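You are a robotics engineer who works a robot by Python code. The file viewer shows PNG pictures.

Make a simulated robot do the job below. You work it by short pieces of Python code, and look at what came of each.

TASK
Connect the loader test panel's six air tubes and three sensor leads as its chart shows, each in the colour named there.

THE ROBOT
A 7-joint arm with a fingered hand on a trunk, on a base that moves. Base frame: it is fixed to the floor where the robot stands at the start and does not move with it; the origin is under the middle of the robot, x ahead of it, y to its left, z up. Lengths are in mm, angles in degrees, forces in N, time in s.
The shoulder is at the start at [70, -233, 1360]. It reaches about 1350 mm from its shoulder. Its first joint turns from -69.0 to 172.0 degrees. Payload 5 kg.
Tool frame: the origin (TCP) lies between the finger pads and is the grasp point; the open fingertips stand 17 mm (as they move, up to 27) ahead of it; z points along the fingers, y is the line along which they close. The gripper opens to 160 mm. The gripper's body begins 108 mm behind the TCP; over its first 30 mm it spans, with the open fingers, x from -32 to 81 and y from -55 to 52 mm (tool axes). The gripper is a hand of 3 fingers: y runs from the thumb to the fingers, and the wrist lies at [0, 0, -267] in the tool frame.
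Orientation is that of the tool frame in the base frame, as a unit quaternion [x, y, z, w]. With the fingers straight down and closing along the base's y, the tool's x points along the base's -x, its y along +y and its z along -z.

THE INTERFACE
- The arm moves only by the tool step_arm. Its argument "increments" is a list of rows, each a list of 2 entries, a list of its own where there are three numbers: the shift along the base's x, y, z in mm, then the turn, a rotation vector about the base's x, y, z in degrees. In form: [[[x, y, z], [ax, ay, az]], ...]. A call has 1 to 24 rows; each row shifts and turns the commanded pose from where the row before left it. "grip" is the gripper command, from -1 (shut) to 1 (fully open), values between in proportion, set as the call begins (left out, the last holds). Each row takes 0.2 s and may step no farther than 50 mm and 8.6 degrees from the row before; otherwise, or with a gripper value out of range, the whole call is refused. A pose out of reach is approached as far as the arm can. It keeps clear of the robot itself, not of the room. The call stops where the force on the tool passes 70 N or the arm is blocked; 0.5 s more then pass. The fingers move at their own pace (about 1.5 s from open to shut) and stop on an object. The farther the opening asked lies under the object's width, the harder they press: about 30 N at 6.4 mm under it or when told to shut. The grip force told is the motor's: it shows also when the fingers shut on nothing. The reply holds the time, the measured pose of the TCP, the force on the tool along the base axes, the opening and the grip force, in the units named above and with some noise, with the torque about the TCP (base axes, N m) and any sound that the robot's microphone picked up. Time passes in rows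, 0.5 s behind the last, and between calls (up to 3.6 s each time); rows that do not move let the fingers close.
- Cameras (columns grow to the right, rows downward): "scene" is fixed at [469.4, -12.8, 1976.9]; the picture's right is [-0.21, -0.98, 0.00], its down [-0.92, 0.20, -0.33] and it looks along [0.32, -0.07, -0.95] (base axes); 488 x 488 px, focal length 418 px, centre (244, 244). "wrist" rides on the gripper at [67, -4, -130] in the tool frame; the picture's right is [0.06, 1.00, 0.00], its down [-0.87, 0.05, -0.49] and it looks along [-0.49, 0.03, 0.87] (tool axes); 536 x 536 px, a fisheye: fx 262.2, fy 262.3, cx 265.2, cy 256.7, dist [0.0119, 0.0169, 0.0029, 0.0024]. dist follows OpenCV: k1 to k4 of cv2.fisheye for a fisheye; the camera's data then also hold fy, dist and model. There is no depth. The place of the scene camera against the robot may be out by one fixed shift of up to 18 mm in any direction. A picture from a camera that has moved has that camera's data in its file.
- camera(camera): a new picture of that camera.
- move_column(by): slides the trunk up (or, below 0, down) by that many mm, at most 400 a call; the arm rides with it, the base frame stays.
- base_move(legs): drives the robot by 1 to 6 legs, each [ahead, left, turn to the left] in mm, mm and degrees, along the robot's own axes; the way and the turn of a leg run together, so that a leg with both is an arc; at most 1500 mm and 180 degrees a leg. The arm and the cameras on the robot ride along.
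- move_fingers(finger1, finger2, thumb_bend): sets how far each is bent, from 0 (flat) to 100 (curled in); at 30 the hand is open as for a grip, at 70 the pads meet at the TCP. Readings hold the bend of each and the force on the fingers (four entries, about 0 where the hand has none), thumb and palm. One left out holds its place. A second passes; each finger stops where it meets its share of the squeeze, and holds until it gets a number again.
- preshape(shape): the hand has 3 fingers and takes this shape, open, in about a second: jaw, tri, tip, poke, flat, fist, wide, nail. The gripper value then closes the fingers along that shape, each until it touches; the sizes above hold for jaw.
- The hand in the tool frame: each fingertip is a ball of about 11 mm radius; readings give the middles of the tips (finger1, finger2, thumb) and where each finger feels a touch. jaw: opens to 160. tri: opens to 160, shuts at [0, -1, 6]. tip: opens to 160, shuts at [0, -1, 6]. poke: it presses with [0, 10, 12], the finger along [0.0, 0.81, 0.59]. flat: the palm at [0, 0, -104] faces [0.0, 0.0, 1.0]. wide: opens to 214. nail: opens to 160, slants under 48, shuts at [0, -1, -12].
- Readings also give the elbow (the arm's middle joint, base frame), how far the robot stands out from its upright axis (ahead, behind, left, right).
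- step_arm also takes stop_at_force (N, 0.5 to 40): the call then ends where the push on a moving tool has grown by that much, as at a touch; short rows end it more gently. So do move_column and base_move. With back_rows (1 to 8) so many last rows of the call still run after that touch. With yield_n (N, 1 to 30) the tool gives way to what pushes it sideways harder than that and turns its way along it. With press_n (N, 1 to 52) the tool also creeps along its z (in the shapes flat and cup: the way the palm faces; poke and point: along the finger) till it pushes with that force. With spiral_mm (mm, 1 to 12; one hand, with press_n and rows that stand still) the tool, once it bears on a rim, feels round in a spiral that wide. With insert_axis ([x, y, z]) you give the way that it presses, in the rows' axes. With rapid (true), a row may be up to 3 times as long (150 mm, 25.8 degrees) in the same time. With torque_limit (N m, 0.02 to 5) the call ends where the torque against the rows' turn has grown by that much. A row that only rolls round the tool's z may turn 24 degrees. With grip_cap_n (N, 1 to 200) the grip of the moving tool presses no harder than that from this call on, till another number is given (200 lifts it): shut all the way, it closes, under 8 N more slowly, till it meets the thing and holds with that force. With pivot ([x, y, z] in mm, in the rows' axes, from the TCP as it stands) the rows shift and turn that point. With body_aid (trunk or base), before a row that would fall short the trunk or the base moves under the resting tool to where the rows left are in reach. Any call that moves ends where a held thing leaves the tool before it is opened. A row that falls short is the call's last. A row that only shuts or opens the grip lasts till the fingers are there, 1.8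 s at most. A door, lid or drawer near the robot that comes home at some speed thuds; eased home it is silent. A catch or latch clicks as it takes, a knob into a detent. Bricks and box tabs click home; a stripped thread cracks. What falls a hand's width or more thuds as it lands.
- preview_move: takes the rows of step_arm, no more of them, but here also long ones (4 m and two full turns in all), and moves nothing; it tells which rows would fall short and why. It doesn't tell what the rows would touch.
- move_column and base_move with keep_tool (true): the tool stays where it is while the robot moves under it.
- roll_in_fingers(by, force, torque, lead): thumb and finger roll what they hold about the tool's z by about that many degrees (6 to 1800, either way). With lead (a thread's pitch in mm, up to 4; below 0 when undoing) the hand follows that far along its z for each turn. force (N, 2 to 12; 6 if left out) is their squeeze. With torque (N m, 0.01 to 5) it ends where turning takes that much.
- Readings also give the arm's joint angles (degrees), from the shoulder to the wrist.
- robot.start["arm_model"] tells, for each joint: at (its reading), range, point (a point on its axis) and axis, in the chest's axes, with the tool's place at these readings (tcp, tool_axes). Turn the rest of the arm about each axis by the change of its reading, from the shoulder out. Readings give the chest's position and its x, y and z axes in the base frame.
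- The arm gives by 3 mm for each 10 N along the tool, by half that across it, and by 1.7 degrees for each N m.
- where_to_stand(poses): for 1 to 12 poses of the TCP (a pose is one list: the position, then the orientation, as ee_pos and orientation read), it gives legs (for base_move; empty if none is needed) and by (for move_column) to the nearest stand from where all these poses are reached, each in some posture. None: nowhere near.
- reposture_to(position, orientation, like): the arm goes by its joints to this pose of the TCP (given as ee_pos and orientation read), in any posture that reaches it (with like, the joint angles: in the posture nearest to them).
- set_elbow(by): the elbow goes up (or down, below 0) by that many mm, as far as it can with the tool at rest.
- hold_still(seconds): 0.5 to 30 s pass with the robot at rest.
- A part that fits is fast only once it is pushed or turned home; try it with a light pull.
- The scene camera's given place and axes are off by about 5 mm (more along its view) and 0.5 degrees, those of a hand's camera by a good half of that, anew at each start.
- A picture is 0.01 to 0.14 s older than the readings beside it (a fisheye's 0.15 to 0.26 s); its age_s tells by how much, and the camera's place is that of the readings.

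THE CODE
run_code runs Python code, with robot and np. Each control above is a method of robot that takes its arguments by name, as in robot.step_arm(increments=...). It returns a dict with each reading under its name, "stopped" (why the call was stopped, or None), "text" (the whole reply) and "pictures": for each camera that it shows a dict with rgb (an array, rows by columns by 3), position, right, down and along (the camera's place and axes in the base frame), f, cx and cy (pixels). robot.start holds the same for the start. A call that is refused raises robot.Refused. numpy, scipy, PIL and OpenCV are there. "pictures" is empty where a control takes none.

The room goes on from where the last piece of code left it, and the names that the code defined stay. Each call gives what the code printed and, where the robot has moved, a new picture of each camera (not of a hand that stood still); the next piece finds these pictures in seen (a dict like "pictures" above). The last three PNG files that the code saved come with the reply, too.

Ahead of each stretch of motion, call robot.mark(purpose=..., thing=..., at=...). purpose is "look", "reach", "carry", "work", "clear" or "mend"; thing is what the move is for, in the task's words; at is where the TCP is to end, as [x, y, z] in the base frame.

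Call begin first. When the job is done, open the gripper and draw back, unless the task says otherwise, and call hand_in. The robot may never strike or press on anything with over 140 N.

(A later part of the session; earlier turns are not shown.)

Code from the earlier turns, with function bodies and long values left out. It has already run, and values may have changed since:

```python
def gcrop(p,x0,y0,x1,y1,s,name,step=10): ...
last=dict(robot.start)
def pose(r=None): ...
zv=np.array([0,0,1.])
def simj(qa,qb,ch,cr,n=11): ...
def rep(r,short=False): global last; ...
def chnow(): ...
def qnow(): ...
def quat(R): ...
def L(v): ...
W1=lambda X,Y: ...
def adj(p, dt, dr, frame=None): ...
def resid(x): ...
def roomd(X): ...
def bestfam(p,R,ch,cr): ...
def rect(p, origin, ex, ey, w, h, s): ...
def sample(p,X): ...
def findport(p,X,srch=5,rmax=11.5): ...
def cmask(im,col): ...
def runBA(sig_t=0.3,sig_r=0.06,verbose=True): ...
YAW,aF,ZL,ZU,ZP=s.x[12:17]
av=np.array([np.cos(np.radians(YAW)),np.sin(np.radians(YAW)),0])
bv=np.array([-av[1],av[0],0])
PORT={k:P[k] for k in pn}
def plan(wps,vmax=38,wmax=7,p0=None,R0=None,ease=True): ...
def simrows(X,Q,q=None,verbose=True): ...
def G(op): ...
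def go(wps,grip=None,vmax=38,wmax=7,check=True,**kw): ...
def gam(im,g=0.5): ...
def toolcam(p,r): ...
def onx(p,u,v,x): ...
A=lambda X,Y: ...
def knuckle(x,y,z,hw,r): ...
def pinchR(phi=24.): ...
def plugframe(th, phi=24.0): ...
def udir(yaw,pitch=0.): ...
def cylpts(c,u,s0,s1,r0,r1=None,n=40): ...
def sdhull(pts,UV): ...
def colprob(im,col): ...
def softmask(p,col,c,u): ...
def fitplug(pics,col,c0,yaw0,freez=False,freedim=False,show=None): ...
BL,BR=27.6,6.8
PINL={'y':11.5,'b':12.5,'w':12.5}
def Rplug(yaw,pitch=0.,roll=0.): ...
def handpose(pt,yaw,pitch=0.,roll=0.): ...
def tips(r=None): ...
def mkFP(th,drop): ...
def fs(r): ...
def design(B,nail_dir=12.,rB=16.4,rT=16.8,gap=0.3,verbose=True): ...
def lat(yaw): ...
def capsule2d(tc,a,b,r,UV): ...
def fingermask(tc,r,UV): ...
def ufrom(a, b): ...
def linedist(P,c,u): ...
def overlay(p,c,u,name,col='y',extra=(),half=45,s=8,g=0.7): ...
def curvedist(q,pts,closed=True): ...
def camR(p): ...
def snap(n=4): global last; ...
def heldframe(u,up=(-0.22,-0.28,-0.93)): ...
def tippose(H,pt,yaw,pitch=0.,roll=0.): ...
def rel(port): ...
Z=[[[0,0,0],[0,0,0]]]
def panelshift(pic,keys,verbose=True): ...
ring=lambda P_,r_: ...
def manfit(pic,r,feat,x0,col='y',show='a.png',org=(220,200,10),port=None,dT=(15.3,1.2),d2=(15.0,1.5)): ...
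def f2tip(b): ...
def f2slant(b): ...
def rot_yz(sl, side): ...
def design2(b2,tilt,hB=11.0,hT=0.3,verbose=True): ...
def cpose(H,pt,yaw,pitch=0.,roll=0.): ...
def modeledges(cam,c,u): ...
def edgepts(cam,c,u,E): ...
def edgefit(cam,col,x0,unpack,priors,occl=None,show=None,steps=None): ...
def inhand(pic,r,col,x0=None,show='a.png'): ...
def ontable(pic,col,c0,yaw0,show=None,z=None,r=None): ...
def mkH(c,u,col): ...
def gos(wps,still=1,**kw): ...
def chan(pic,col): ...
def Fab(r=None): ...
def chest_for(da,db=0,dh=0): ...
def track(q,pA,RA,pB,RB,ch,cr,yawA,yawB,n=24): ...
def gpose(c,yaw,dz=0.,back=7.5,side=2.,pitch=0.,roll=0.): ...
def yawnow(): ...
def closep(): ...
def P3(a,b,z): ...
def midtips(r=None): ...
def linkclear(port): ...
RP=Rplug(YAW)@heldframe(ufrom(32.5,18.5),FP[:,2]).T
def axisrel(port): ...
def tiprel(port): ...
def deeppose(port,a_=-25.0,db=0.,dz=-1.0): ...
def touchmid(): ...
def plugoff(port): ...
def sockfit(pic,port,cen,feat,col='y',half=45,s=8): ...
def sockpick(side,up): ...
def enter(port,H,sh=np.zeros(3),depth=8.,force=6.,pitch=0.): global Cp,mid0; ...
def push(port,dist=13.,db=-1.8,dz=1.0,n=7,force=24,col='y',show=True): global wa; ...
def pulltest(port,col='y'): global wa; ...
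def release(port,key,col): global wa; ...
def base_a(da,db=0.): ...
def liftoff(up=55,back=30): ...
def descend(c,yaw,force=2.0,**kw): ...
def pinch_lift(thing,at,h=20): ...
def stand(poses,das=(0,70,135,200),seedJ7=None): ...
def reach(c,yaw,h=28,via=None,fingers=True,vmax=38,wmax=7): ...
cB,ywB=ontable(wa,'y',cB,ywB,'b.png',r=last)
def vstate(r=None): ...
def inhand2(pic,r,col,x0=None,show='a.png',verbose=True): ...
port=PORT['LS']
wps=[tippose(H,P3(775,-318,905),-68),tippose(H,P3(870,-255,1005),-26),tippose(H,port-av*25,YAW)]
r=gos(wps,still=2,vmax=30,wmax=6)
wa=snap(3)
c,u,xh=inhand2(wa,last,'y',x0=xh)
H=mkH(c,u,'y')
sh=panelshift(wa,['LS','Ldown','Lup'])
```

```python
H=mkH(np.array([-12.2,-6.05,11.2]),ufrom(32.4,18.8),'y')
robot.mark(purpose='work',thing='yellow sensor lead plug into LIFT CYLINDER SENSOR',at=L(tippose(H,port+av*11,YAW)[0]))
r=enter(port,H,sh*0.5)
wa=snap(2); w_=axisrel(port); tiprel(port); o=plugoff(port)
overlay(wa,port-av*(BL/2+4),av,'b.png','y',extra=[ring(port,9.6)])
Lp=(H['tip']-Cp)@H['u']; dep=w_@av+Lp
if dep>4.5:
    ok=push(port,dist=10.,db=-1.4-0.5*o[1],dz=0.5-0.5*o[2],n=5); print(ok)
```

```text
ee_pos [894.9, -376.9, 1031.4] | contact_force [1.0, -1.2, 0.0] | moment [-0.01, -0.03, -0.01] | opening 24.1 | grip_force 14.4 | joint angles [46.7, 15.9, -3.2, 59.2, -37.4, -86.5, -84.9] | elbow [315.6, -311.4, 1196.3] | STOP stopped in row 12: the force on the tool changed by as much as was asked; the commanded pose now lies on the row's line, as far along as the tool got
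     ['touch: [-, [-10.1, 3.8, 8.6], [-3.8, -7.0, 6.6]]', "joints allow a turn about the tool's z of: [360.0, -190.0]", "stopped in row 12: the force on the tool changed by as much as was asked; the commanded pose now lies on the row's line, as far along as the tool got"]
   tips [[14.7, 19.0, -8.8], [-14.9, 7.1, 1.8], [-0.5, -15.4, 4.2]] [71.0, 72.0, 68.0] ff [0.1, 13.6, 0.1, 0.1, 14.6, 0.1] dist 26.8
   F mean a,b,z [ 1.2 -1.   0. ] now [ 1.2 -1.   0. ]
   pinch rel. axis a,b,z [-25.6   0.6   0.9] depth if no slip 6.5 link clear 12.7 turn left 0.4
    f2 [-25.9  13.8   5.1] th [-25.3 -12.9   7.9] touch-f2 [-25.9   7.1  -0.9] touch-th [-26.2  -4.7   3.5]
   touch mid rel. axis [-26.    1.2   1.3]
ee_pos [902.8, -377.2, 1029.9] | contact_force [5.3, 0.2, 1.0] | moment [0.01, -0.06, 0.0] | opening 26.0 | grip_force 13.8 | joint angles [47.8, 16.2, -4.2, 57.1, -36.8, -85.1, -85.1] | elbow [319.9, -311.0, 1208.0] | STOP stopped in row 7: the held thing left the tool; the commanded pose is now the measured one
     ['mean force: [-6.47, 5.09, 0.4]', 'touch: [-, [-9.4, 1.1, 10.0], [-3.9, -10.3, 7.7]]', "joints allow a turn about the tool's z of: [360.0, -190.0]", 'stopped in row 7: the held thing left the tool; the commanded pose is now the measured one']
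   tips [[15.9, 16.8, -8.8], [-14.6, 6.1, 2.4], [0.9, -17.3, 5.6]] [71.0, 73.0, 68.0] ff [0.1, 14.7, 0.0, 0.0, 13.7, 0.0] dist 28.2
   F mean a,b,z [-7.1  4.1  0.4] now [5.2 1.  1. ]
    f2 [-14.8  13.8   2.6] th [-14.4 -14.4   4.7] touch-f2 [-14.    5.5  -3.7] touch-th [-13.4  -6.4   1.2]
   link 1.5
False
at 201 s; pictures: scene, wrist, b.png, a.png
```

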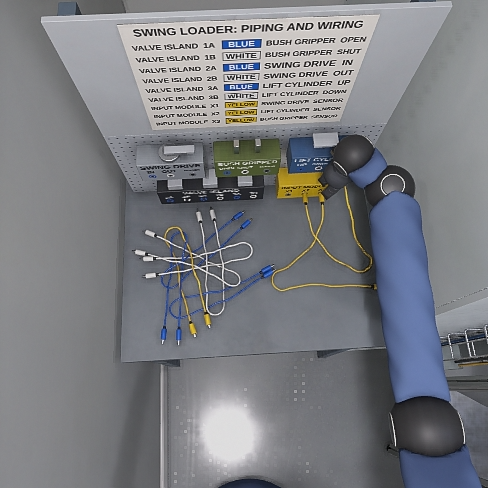

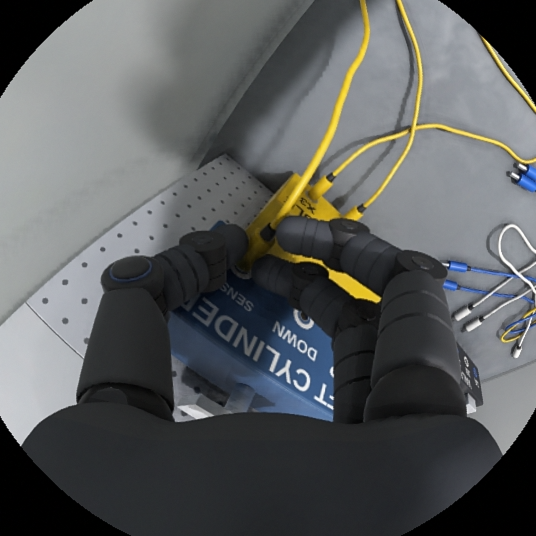

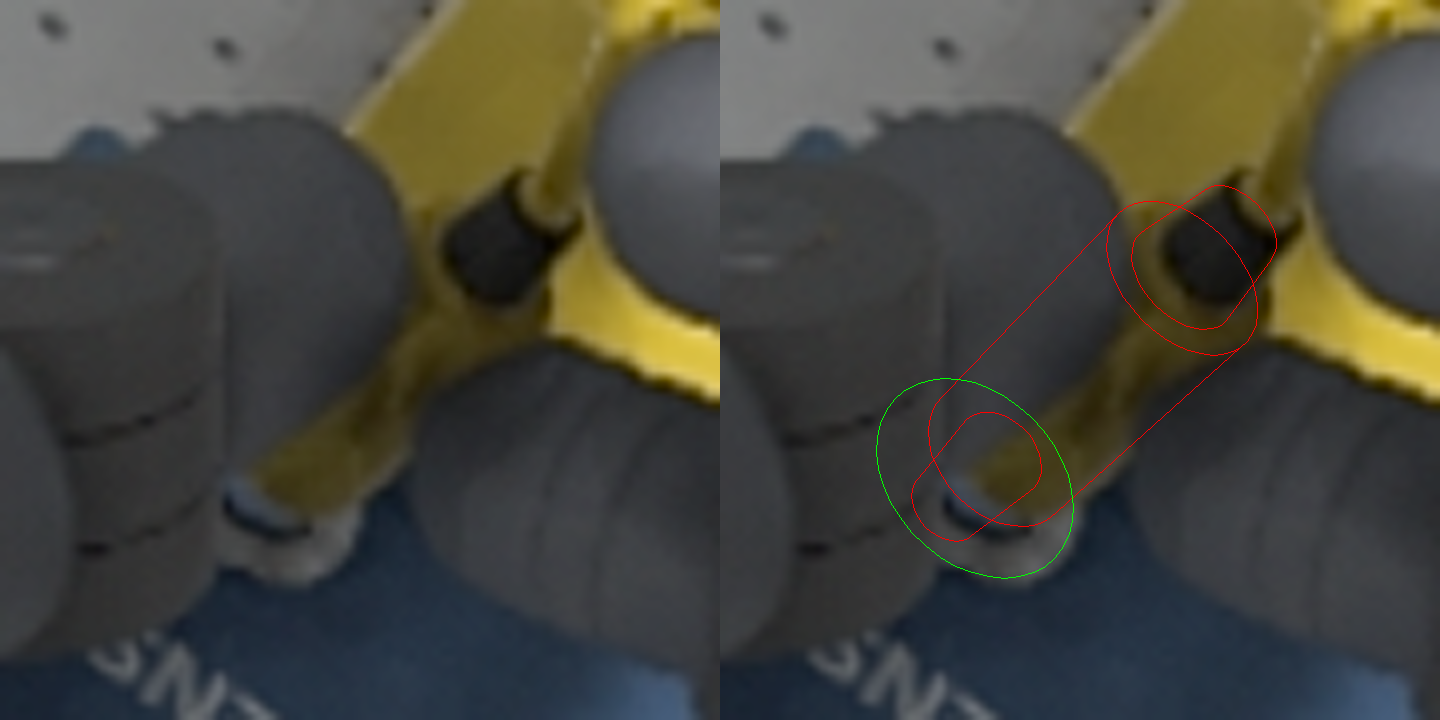

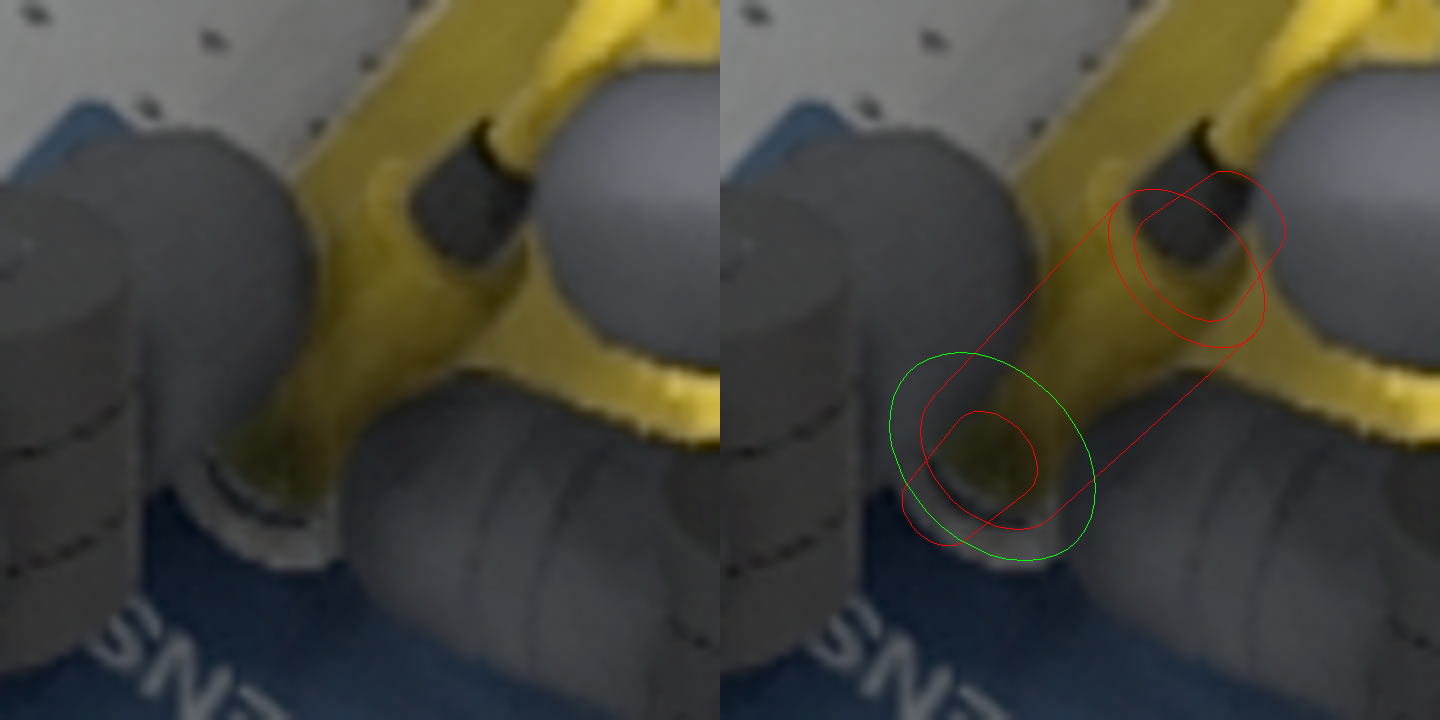

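```python
robot.mark(purpose='mend',thing='yellow sensor lead plug in LIFT CYLINDER SENSOR',at=L(pose()[0]-av*9))
r=rep(robot.move_fingers(thumb_bend=65,finger2=71)); fs(r); Fab(r)
wa=snap(1); tiprel(port); overlay(wa,port-av*(BL/2+4),av,'a.png','y',extra=[ring(port,9.6)])
```

```text
ee_pos [901.6, -376.0, 1029.2] | contact_force [-0.3, 2.0, 0.0] | moment [0.0, -0.01, 0.03] | opening 28.3 | grip_force 1.8 | joint angles [47.8, 16.2, -4.3, 57.1, -36.8, -85.2, -85.0] | elbow [320.3, -313.1, 1205.1]  
     ['mean force: [0.54, 0.96, 1.18]', 'touch: [-, [-10.0, 1.4, 5.7], -]']
   tips [[14.9, 16.0, -9.6], [-15.5, 6.5, 1.8], [0.5, -20.6, 7.7]] [72.0, 72.0, 67.0] ff [0.0, 2.4, 0.0, 0.1, 0.1, 0.0] dist 32.0
   F mean a,b,z [0.4 1.  1.2] now [-0.6  1.9  0. ]
    f2 [-16.6  14.4   3.1] th [-13.8 -17.5   3.9] touch-f2 [-17.2   6.4   0.3]
at 202 s; pictures: scene, wrist, a.png
```

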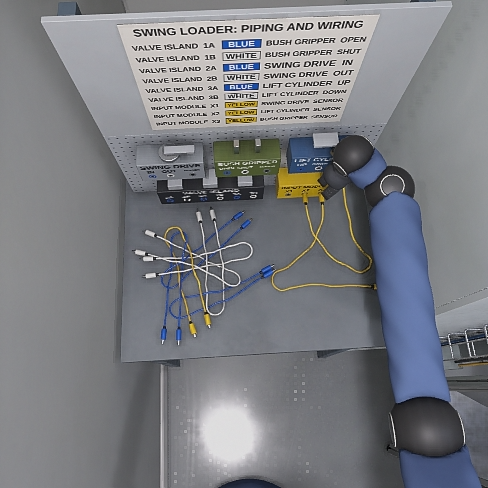

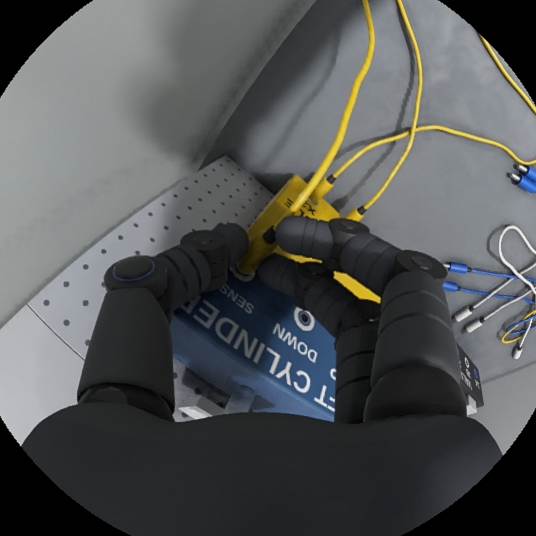

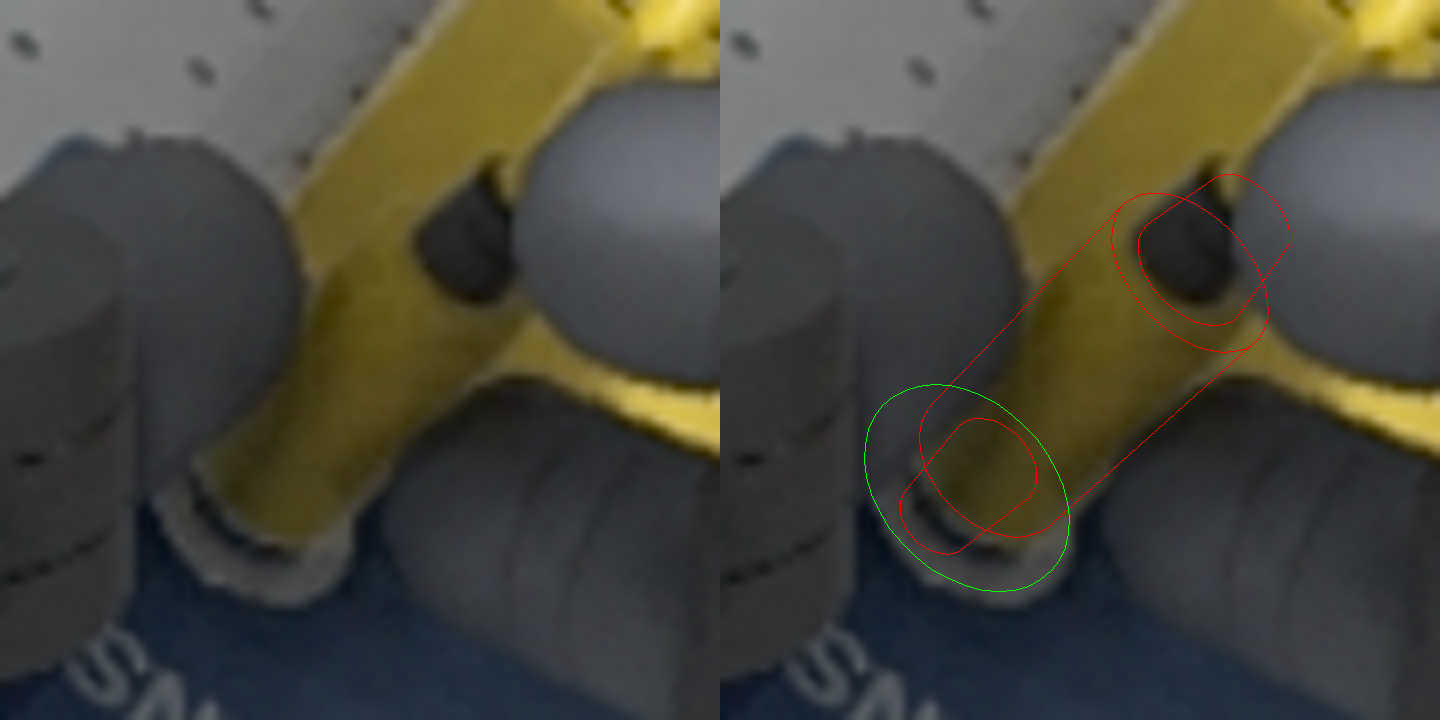

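```python
rows=[[L(bv*1.3-zv*0.3-av*0.5),[0,0,0]]]+[[L(-av*2.5-zv*0.35),[0,0,0]]]*4+Z
r=rep(robot.step_arm(increments=rows)); fs(r); Fab(r)
wa=snap(1); tiprel(port); overlay(wa,port-av*(BL/2+4),av,'a.png','y',extra=[ring(port,9.6)])
```

```text
ee_pos [890.8, -371.9, 1027.1] | contact_force [0.2, -0.3, 0.4] | moment [0.01, 0.0, -0.03] | opening 29.2 | grip_force 1.0 | joint angles [46.2, 15.8, -3.3, 59.7, -37.6, -86.5, -84.5] | elbow [311.2, -310.0, 1194.2]  
     ['touch: [-, -, [-5.0, -12.7, 8.3]]', "joints allow a turn about the tool's z of: [360.0, -190.0]"]
   tips [[14.9, 16.0, -9.6], [-15.0, 8.9, 4.0], [0.0, -23.7, 5.3]] [72.0, 71.0, 65.0] ff [0.0, 0.0, 0.0, 0.0, 0.6, 0.0] dist 35.9
   F mean a,b,z [ 0.2 -0.3  0.4] now [ 0.2 -0.3  0.4]
    f2 [-29.2  17.9  -1.1] th [-24.2 -16.9   6. ] touch-th [-24.8  -5.8   0.4]
at 205 s; pictures: scene, wrist, a.png
```

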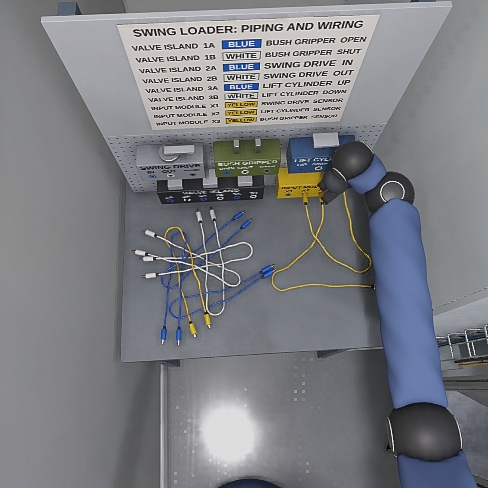

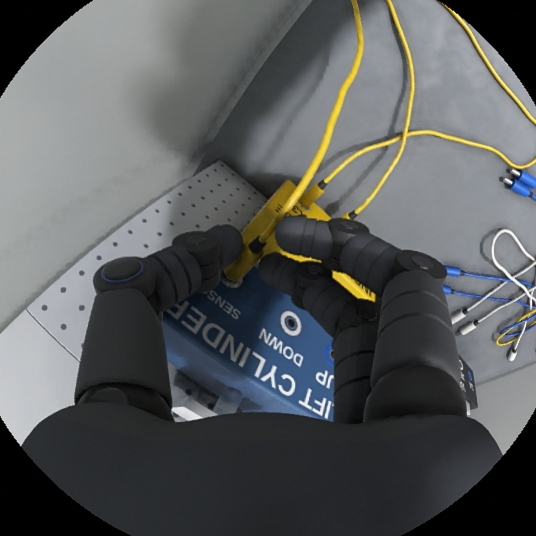

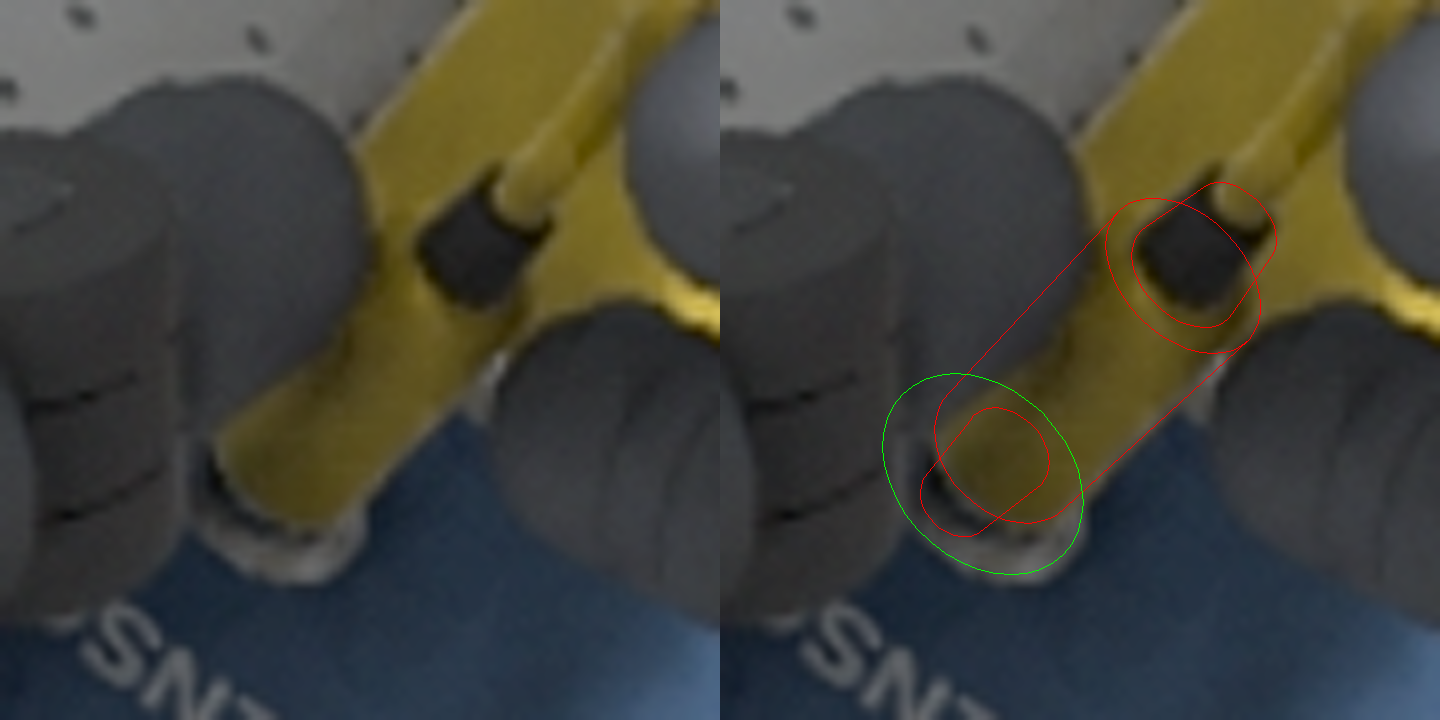

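```python
r=rep(robot.step_arm(increments=[[L(-bv*1.2+av*1.7),[0,0,0]]]*2))
r=rep(robot.move_fingers(thumb_bend=70,finger2=80)); fs(r); Fab(r); vstate()
wa=snap(1); tiprel(port); overlay(wa,port-av*(BL/2+4),av,'a.png','y',extra=[ring(port,9.6)])
```

```text
ee_pos [893.7, -374.3, 1028.7] | contact_force [-0.5, 1.7, 1.0] | moment [-0.01, -0.01, 0.0] | opening 29.7 | grip_force 0.6 | joint angles [46.7, 16.0, -3.4, 59.0, -37.6, -86.2, -84.6] | elbow [314.2, -310.3, 1194.6]  
     ['touch: [-, [-9.7, 1.1, 7.2], -]', "joints allow a turn about the tool's z of: [360.0, -190.0]"]
ee_pos [894.7, -377.9, 1033.2] | contact_force [4.2, -4.5, 7.0] | moment [-0.09, -0.08, 0.01] | opening 15.0 | grip_force 14.0 | joint angles [46.8, 16.1, -3.5, 59.1, -37.5, -86.1, -84.6] | elbow [314.7, -314.7, 1197.6]  
     ['mean force: [1.84, -0.79, 3.85]', 'touch: [-, [-9.7, 5.9, 13.9], [-3.5, -0.9, 8.7]]']
   tips [[14.9, 16.0, -9.6], [-15.0, 9.6, 6.2], [0.0, -6.5, 2.3]] [72.0, 70.0, 73.0] ff [0.0, 12.2, 0.0, 0.0, 16.0, 0.1] dist 22.3
   F mean a,b,z [ 1.9 -0.5  3.8] now [ 4.8 -3.8  7. ]
   dist 22.3  f2 touch offset [ 5.3 -3.7  7.7] 10.1  thumb offset [-3.5  5.6  6.4]
    f2 [-24.2  13.5   1.8] th [-29.4  -7.2   8.2] touch-f2 [-24.1   6.2  -5.1] touch-th [-27.3  -1.9   1. ]
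at 207 s; pictures: scene, wrist, a.png
```

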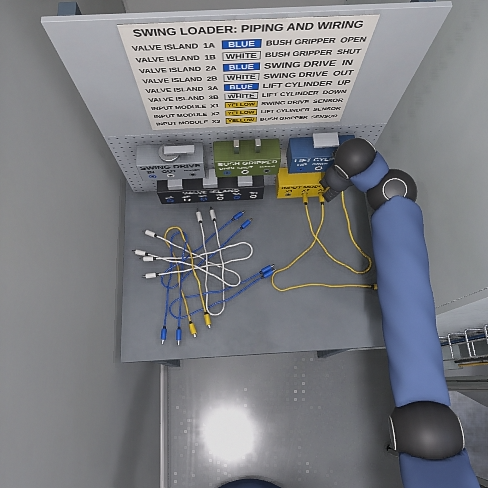

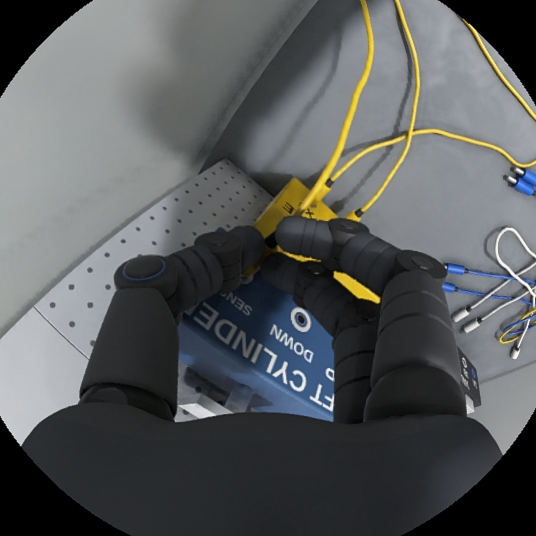

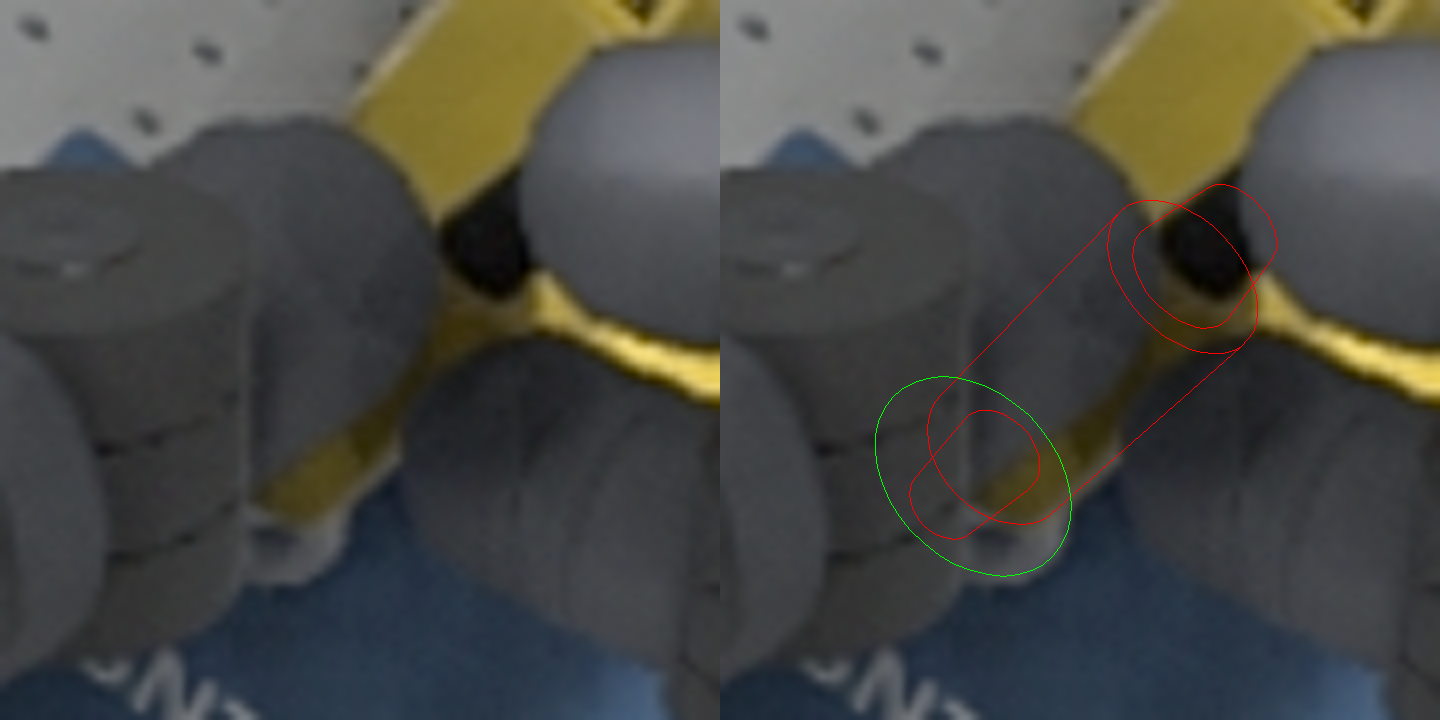

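```python
import linecache
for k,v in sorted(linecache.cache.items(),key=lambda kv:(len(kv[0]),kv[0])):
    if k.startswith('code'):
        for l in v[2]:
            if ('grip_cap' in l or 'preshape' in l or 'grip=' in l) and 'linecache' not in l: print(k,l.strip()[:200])
print(np.array([av,bv,zv])@RP)
```

```text
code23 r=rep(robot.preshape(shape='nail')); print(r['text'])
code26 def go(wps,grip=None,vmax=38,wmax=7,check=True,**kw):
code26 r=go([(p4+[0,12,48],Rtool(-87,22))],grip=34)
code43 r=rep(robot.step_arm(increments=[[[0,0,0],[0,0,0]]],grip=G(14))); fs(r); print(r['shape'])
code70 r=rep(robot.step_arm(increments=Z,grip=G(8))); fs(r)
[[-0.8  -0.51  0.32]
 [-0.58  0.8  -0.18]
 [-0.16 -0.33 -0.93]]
at 207 s; pictures: none, as the robot has not moved
```

```python
r=rep(robot.move_fingers(thumb_bend=58.5,finger2=68)); fs(r); Fab(r)
wa=snap(2); tiprel(port); overlay(wa,port-av*(BL/2+4),av,'a.png','y',extra=[ring(port,9.6)]); print(panelshift(wa,['Ldown','Lup']))
```

```text
ee_pos [893.5, -375.7, 1028.7] | contact_force [-0.1, -0.1, -0.4] | moment [-0.03, -0.02, 0.02] | opening 41.6 | grip_force 0.0 | joint angles [46.6, 16.0, -3.4, 59.1, -37.6, -86.2, -84.6] | elbow [312.7, -309.8, 1197.3]  
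     ['mean force: [0.16, -0.69, 2.39]']
   tips [[14.9, 16.0, -9.6], [-15.1, 15.9, 6.5], [0.3, -38.2, 3.2]] [72.0, 67.0, 57.0] ff [0.0, 0.1, 0.0, 0.1, 0.0, 0.0] dist 56.3
   F mean a,b,z [ 0.3 -0.7  2.4] now [-0.1 -0.1 -0.4]
    f2 [-29.6  20.8  -3.7] th [-15.7 -30.6  14.6]
   panel shift a,b,z [0.   1.07 0.69] sd [0.89 0.36 0.74] ['Ldown'] cost 0.6
[0.16 1.06 0.69]
at 208 s; pictures: scene, wrist, a.png
```

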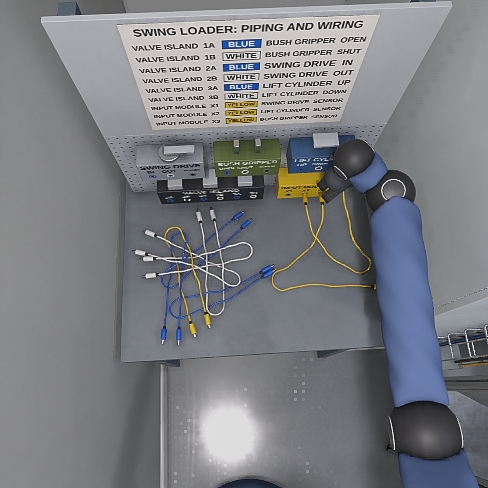

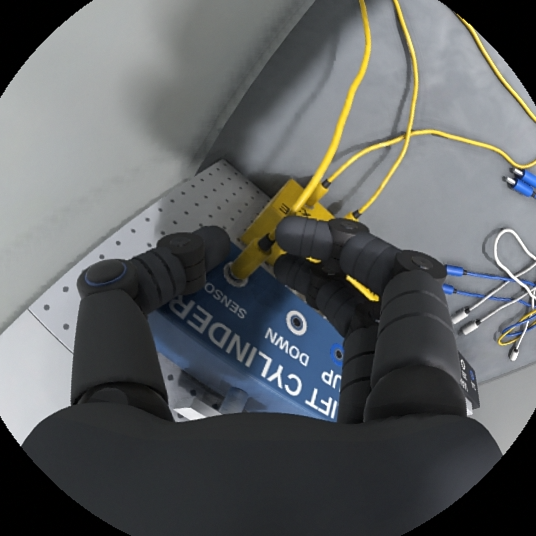

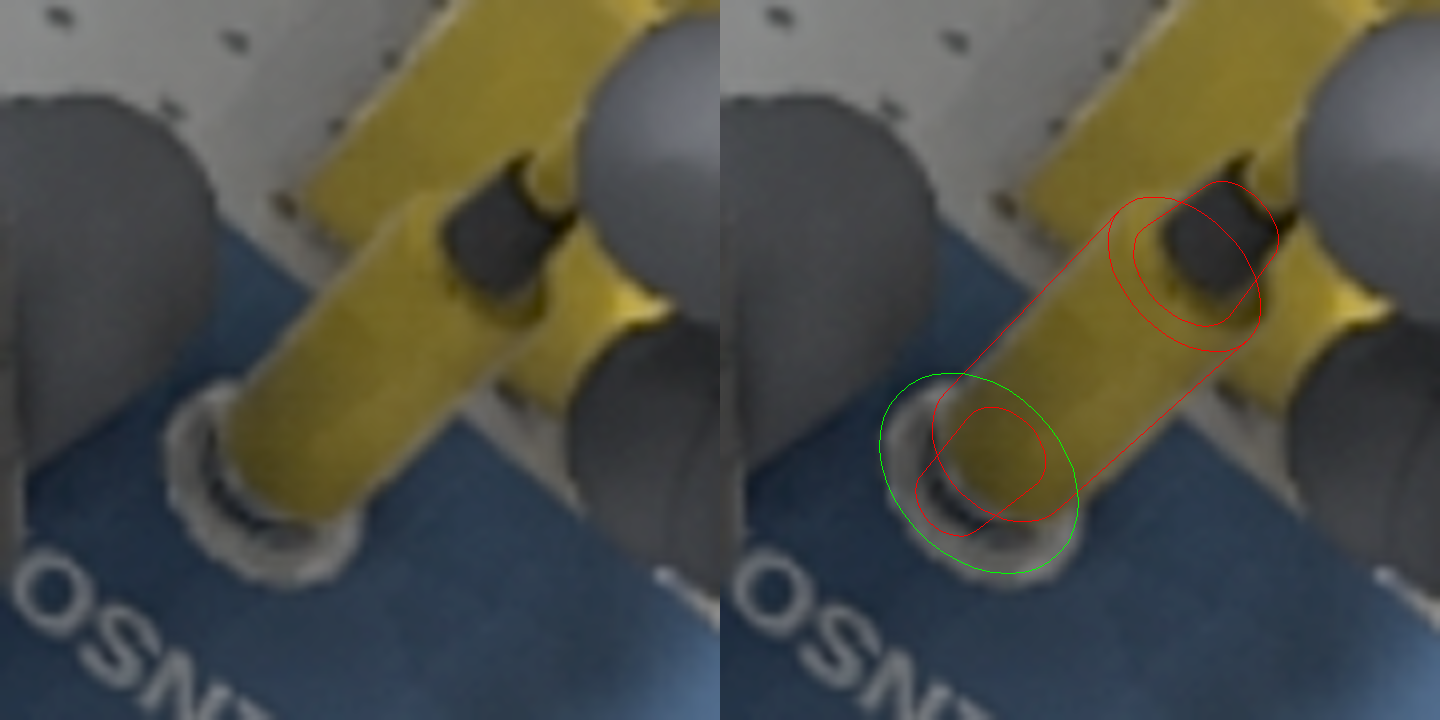

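```python
p,R=pose(); tgt=port+av*(-26.5)+bv*(1.3+15.5)+zv*(-0.8+1.8); pd=tgt-R@np.array([-15,-3.3,-4.5]); d=pd-p; print(d@av,d@bv,d[2])
r=gos([(pd,R)],still=0,vmax=6,wmax=2)
r=rep(robot.move_fingers(thumb_bend=62,finger2=77)); fs(r); Fab(r); vstate()
wa=snap(1); tiprel(port); overlay(wa,port-av*(BL/2+4),av,'a.png','y',extra=[ring(port,9.6)])
```

```text
-2.9186905592138777 9.413221943615875 -11.802444854208147
sim end q [ 46.  16.  -4.  58. -37. -85. -84.] min margin 30 min clear 54 rows 5
ee_pos [893.5, -365.9, 1016.4] | contact_force [0.3, 0.1, -0.1] | moment [0.0, 0.02, -0.03] | opening 40.9 | grip_force 0.0 | joint angles [46.2, 15.9, -4.6, 58.9, -37.0, -85.4, -84.0] | elbow [311.9, -313.1, 1190.7]  
     ["joints allow a turn about the tool's z of: [360.0, -190.0]"]
ee_pos [892.9, -366.7, 1016.1] | contact_force [0.7, -1.3, 0.8] | moment [0.01, 0.03, -0.05] | opening 34.6 | grip_force 10.3 | joint angles [46.2, 15.9, -4.7, 58.9, -36.9, -85.4, -83.9] | elbow [311.9, -313.1, 1190.7]  
     ['mean force: [0.48, -1.79, 0.9]', 'touch: [-, [-9.4, -8.7, -0.5], [-5.4, -21.7, 3.8]]']
   tips [[14.9, 16.0, -9.6], [-14.5, -3.0, -5.2], [0.3, -29.2, 4.6]] [72.0, 77.0, 62.0] ff [0.1, 9.6, 0.1, 0.1, 10.8, 0.0] dist 31.6
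   F mean a,b,z [ 0.7 -1.7  0.9] now [ 0.9 -1.2  0.8]
   dist 31.6  f2 touch offset [ 5.1 -5.7  4.7] 9.0  thumb offset [-5.7  7.5 -0.8]
    f2 [-25.5  15.5   0.5] th [-20.9 -15.7  -2.3] touch-f2 [-25.2   7.2  -2.8] touch-th [-20.4  -6.3  -3.1]
at 211 s; pictures: scene, wrist, a.png
```

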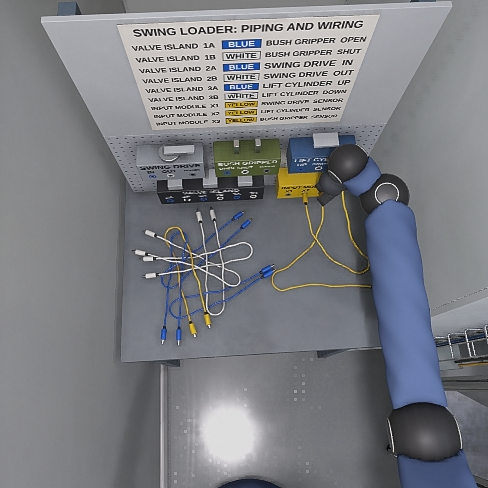

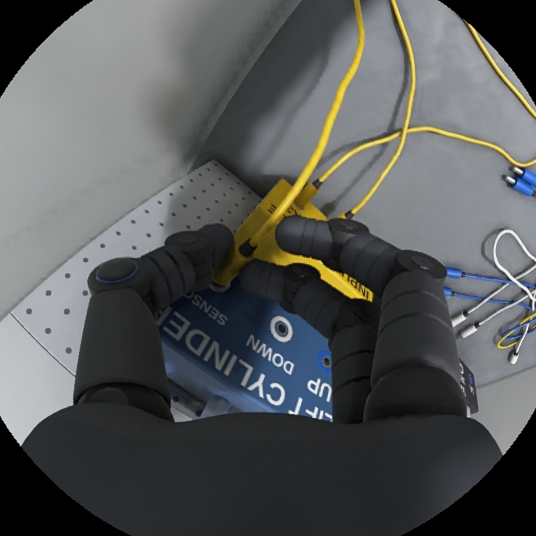

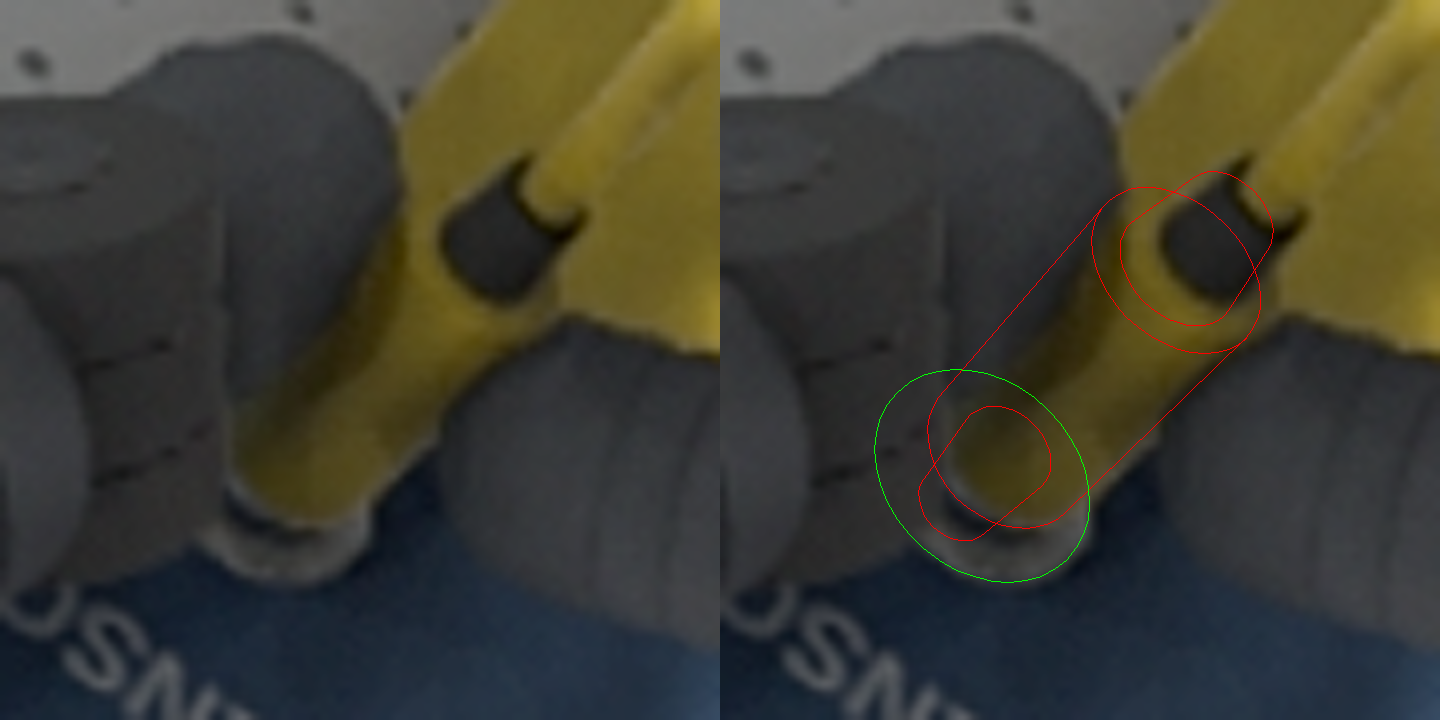

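```python
r=rep(robot.move_fingers(thumb_bend=65,finger2=80)); fs(r); Fab(r); vstate()
wa=snap(1); tiprel(port); overlay(wa,port-av*(BL/2+4),av,'a.png','y',extra=[ring(port,9.6)])
```

```text
ee_pos [892.5, -367.5, 1016.9] | contact_force [3.3, -5.3, 1.1] | moment [0.02, -0.01, -0.13] | opening 32.1 | grip_force 20.7 | joint angles [46.2, 15.9, -4.6, 58.9, -36.8, -85.4, -83.9] | elbow [311.6, -308.7, 1193.4]  
     ['mean force: [1.49, -3.13, 0.45]', 'touch: [-, [-10.0, -7.9, 2.5], [-4.6, -18.3, 4.8]]']
   tips [[15.6, 15.6, -8.1], [-14.9, -0.9, -5.1], [0.2, -25.7, 7.1]] [72.0, 76.0, 66.0] ff [0.1, 20.6, 0.1, 0.1, 22.1, 0.1] dist 31.5
   F mean a,b,z [ 1.9 -2.9  0.4] now [ 4.  -4.8  1.1]
   dist 31.5  f2 touch offset [ 4.9 -7.   7.6] 11.4  thumb offset [-4.8  7.4 -2.3]
    f2 [-24.2  16.9   0.7] th [-19.9 -13.8  -5. ] touch-f2 [-22.2   7.1  -4.9] touch-th [-20.5  -4.7  -4.5]
at 212 s; pictures: scene, wrist, a.png
```

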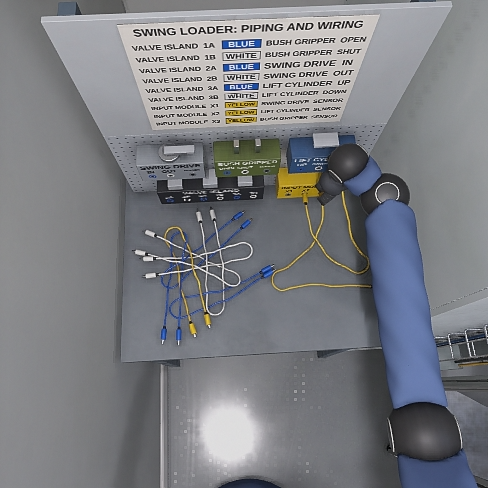

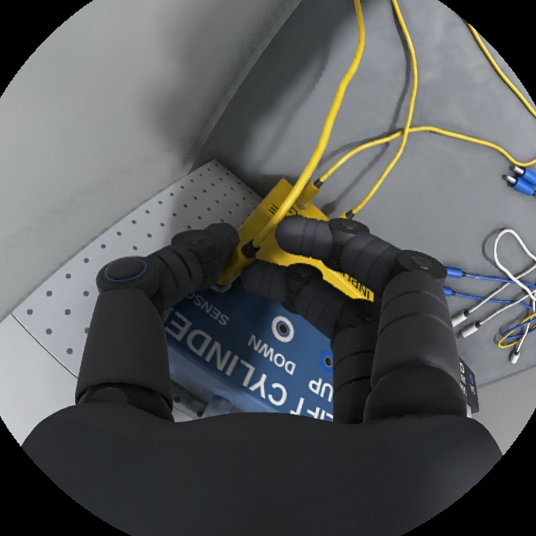

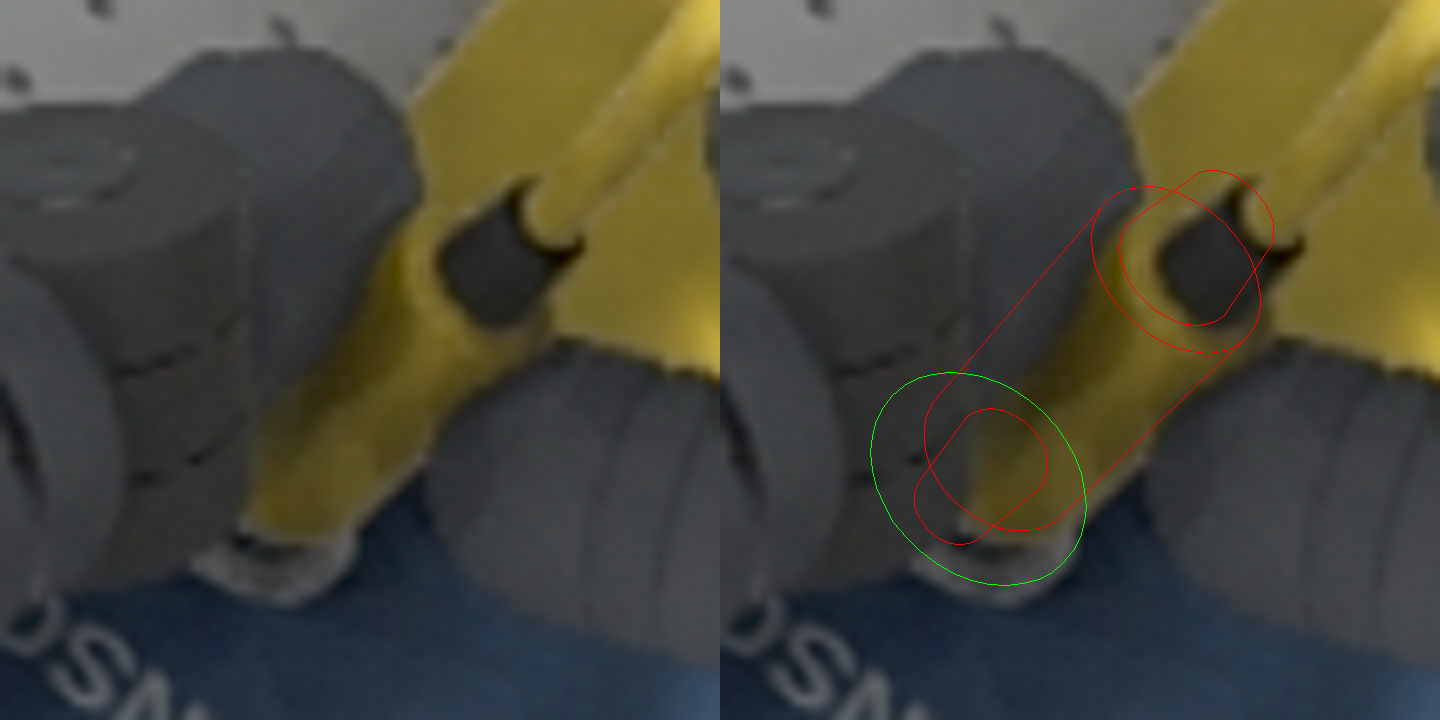

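```python
robot.mark(purpose='work',thing='yellow sensor lead plug into LIFT CYLINDER SENSOR',at=L(pose()[0]+av*5))
r=rep(robot.step_arm(increments=[[L(-bv*1.3+av*1.0+zv*0.3),[0,0,0]]]*3+Z*2)); fs(r); F=Fab(r); vstate()
wa=snap(1); tiprel(port)
ok=push(port,dist=10.5+F[0]/2.6,db=-1.5+F[1]/1.5,dz=0.5+F[2]/1.5,n=7); print(ok); vstate()
```

```text
ee_pos [894.2, -370.8, 1017.7] | contact_force [-4.3, 0.3, 1.1] | moment [0.03, -0.06, -0.07] | opening 30.4 | grip_force 21.6 | joint angles [46.5, 16.1, -4.7, 58.2, -36.9, -85.1, -84.1] | elbow [309.8, -312.1, 1194.2]  
     ['mean force: [-3.86, 0.18, 0.68]', 'touch: [-, [-10.0, -4.8, 1.1], [-5.1, -16.6, 4.0]]', "joints allow a turn about the tool's z of: [360.0, -190.0]"]
   tips [[14.6, 17.2, -8.9], [-14.7, 0.5, -5.0], [0.1, -23.6, 7.4]] [71.0, 76.0, 67.0] ff [0.1, 22.8, 0.1, 0.1, 20.5, 0.0] dist 30.9
   F mean a,b,z [-3.8 -0.4  0.7] now [-4.3 -0.3  1.1]
   dist 30.9  f2 touch offset [ 4.7 -5.3  6.1] 9.3  thumb offset [-5.2  7.  -3.4]
    f2 [-24.8  15.1  -0.4] th [-20.6 -14.9  -6.3] touch-f2 [-24.   7.  -5.] touch-th [-21.   -5.7  -4.6]
ee_pos [898.8, -373.0, 1018.3] | contact_force [-14.0, -1.5, 0.2] | moment [-0.01, -0.03, -0.15] | opening 29.3 | grip_force 24.3 | joint angles [47.5, 16.3, -5.5, 56.5, -36.4, -84.2, -84.2] | elbow [316.1, -313.5, 1202.1]  
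     ['mean force: [-13.32, -0.43, 0.26]', 'touch: [-, [-10.3, -4.1, -1.3], [-5.0, -14.6, 1.7]]', "joints allow a turn about the tool's z of: [360.0, -190.0]", 'heard: snap']
   tips [[14.6, 17.2, -8.9], [-15.4, 2.0, -5.2], [0.1, -21.2, 7.1]] [71.0, 76.0, 67.0] ff [0.0, 24.2, 0.0, 0.0, 24.8, 0.0] dist 30.5
   F mean a,b,z [-13.1  -2.4   0.3] now [-13.6  -3.5   0.2]
    f2 [-19.4  15.5  -0.3] th [-16.2 -14.1  -6.6] touch-f2 [-19.2   7.   -2.7] touch-th [-17.2  -5.   -2.9]
   link 5.1
True
   dist 30.5  f2 touch offset [ 5.1 -6.1  3.9] 8.9  thumb offset [-5.1  6.6 -5.4]
at 215 s; pictures: scene, wrist, a.png
```

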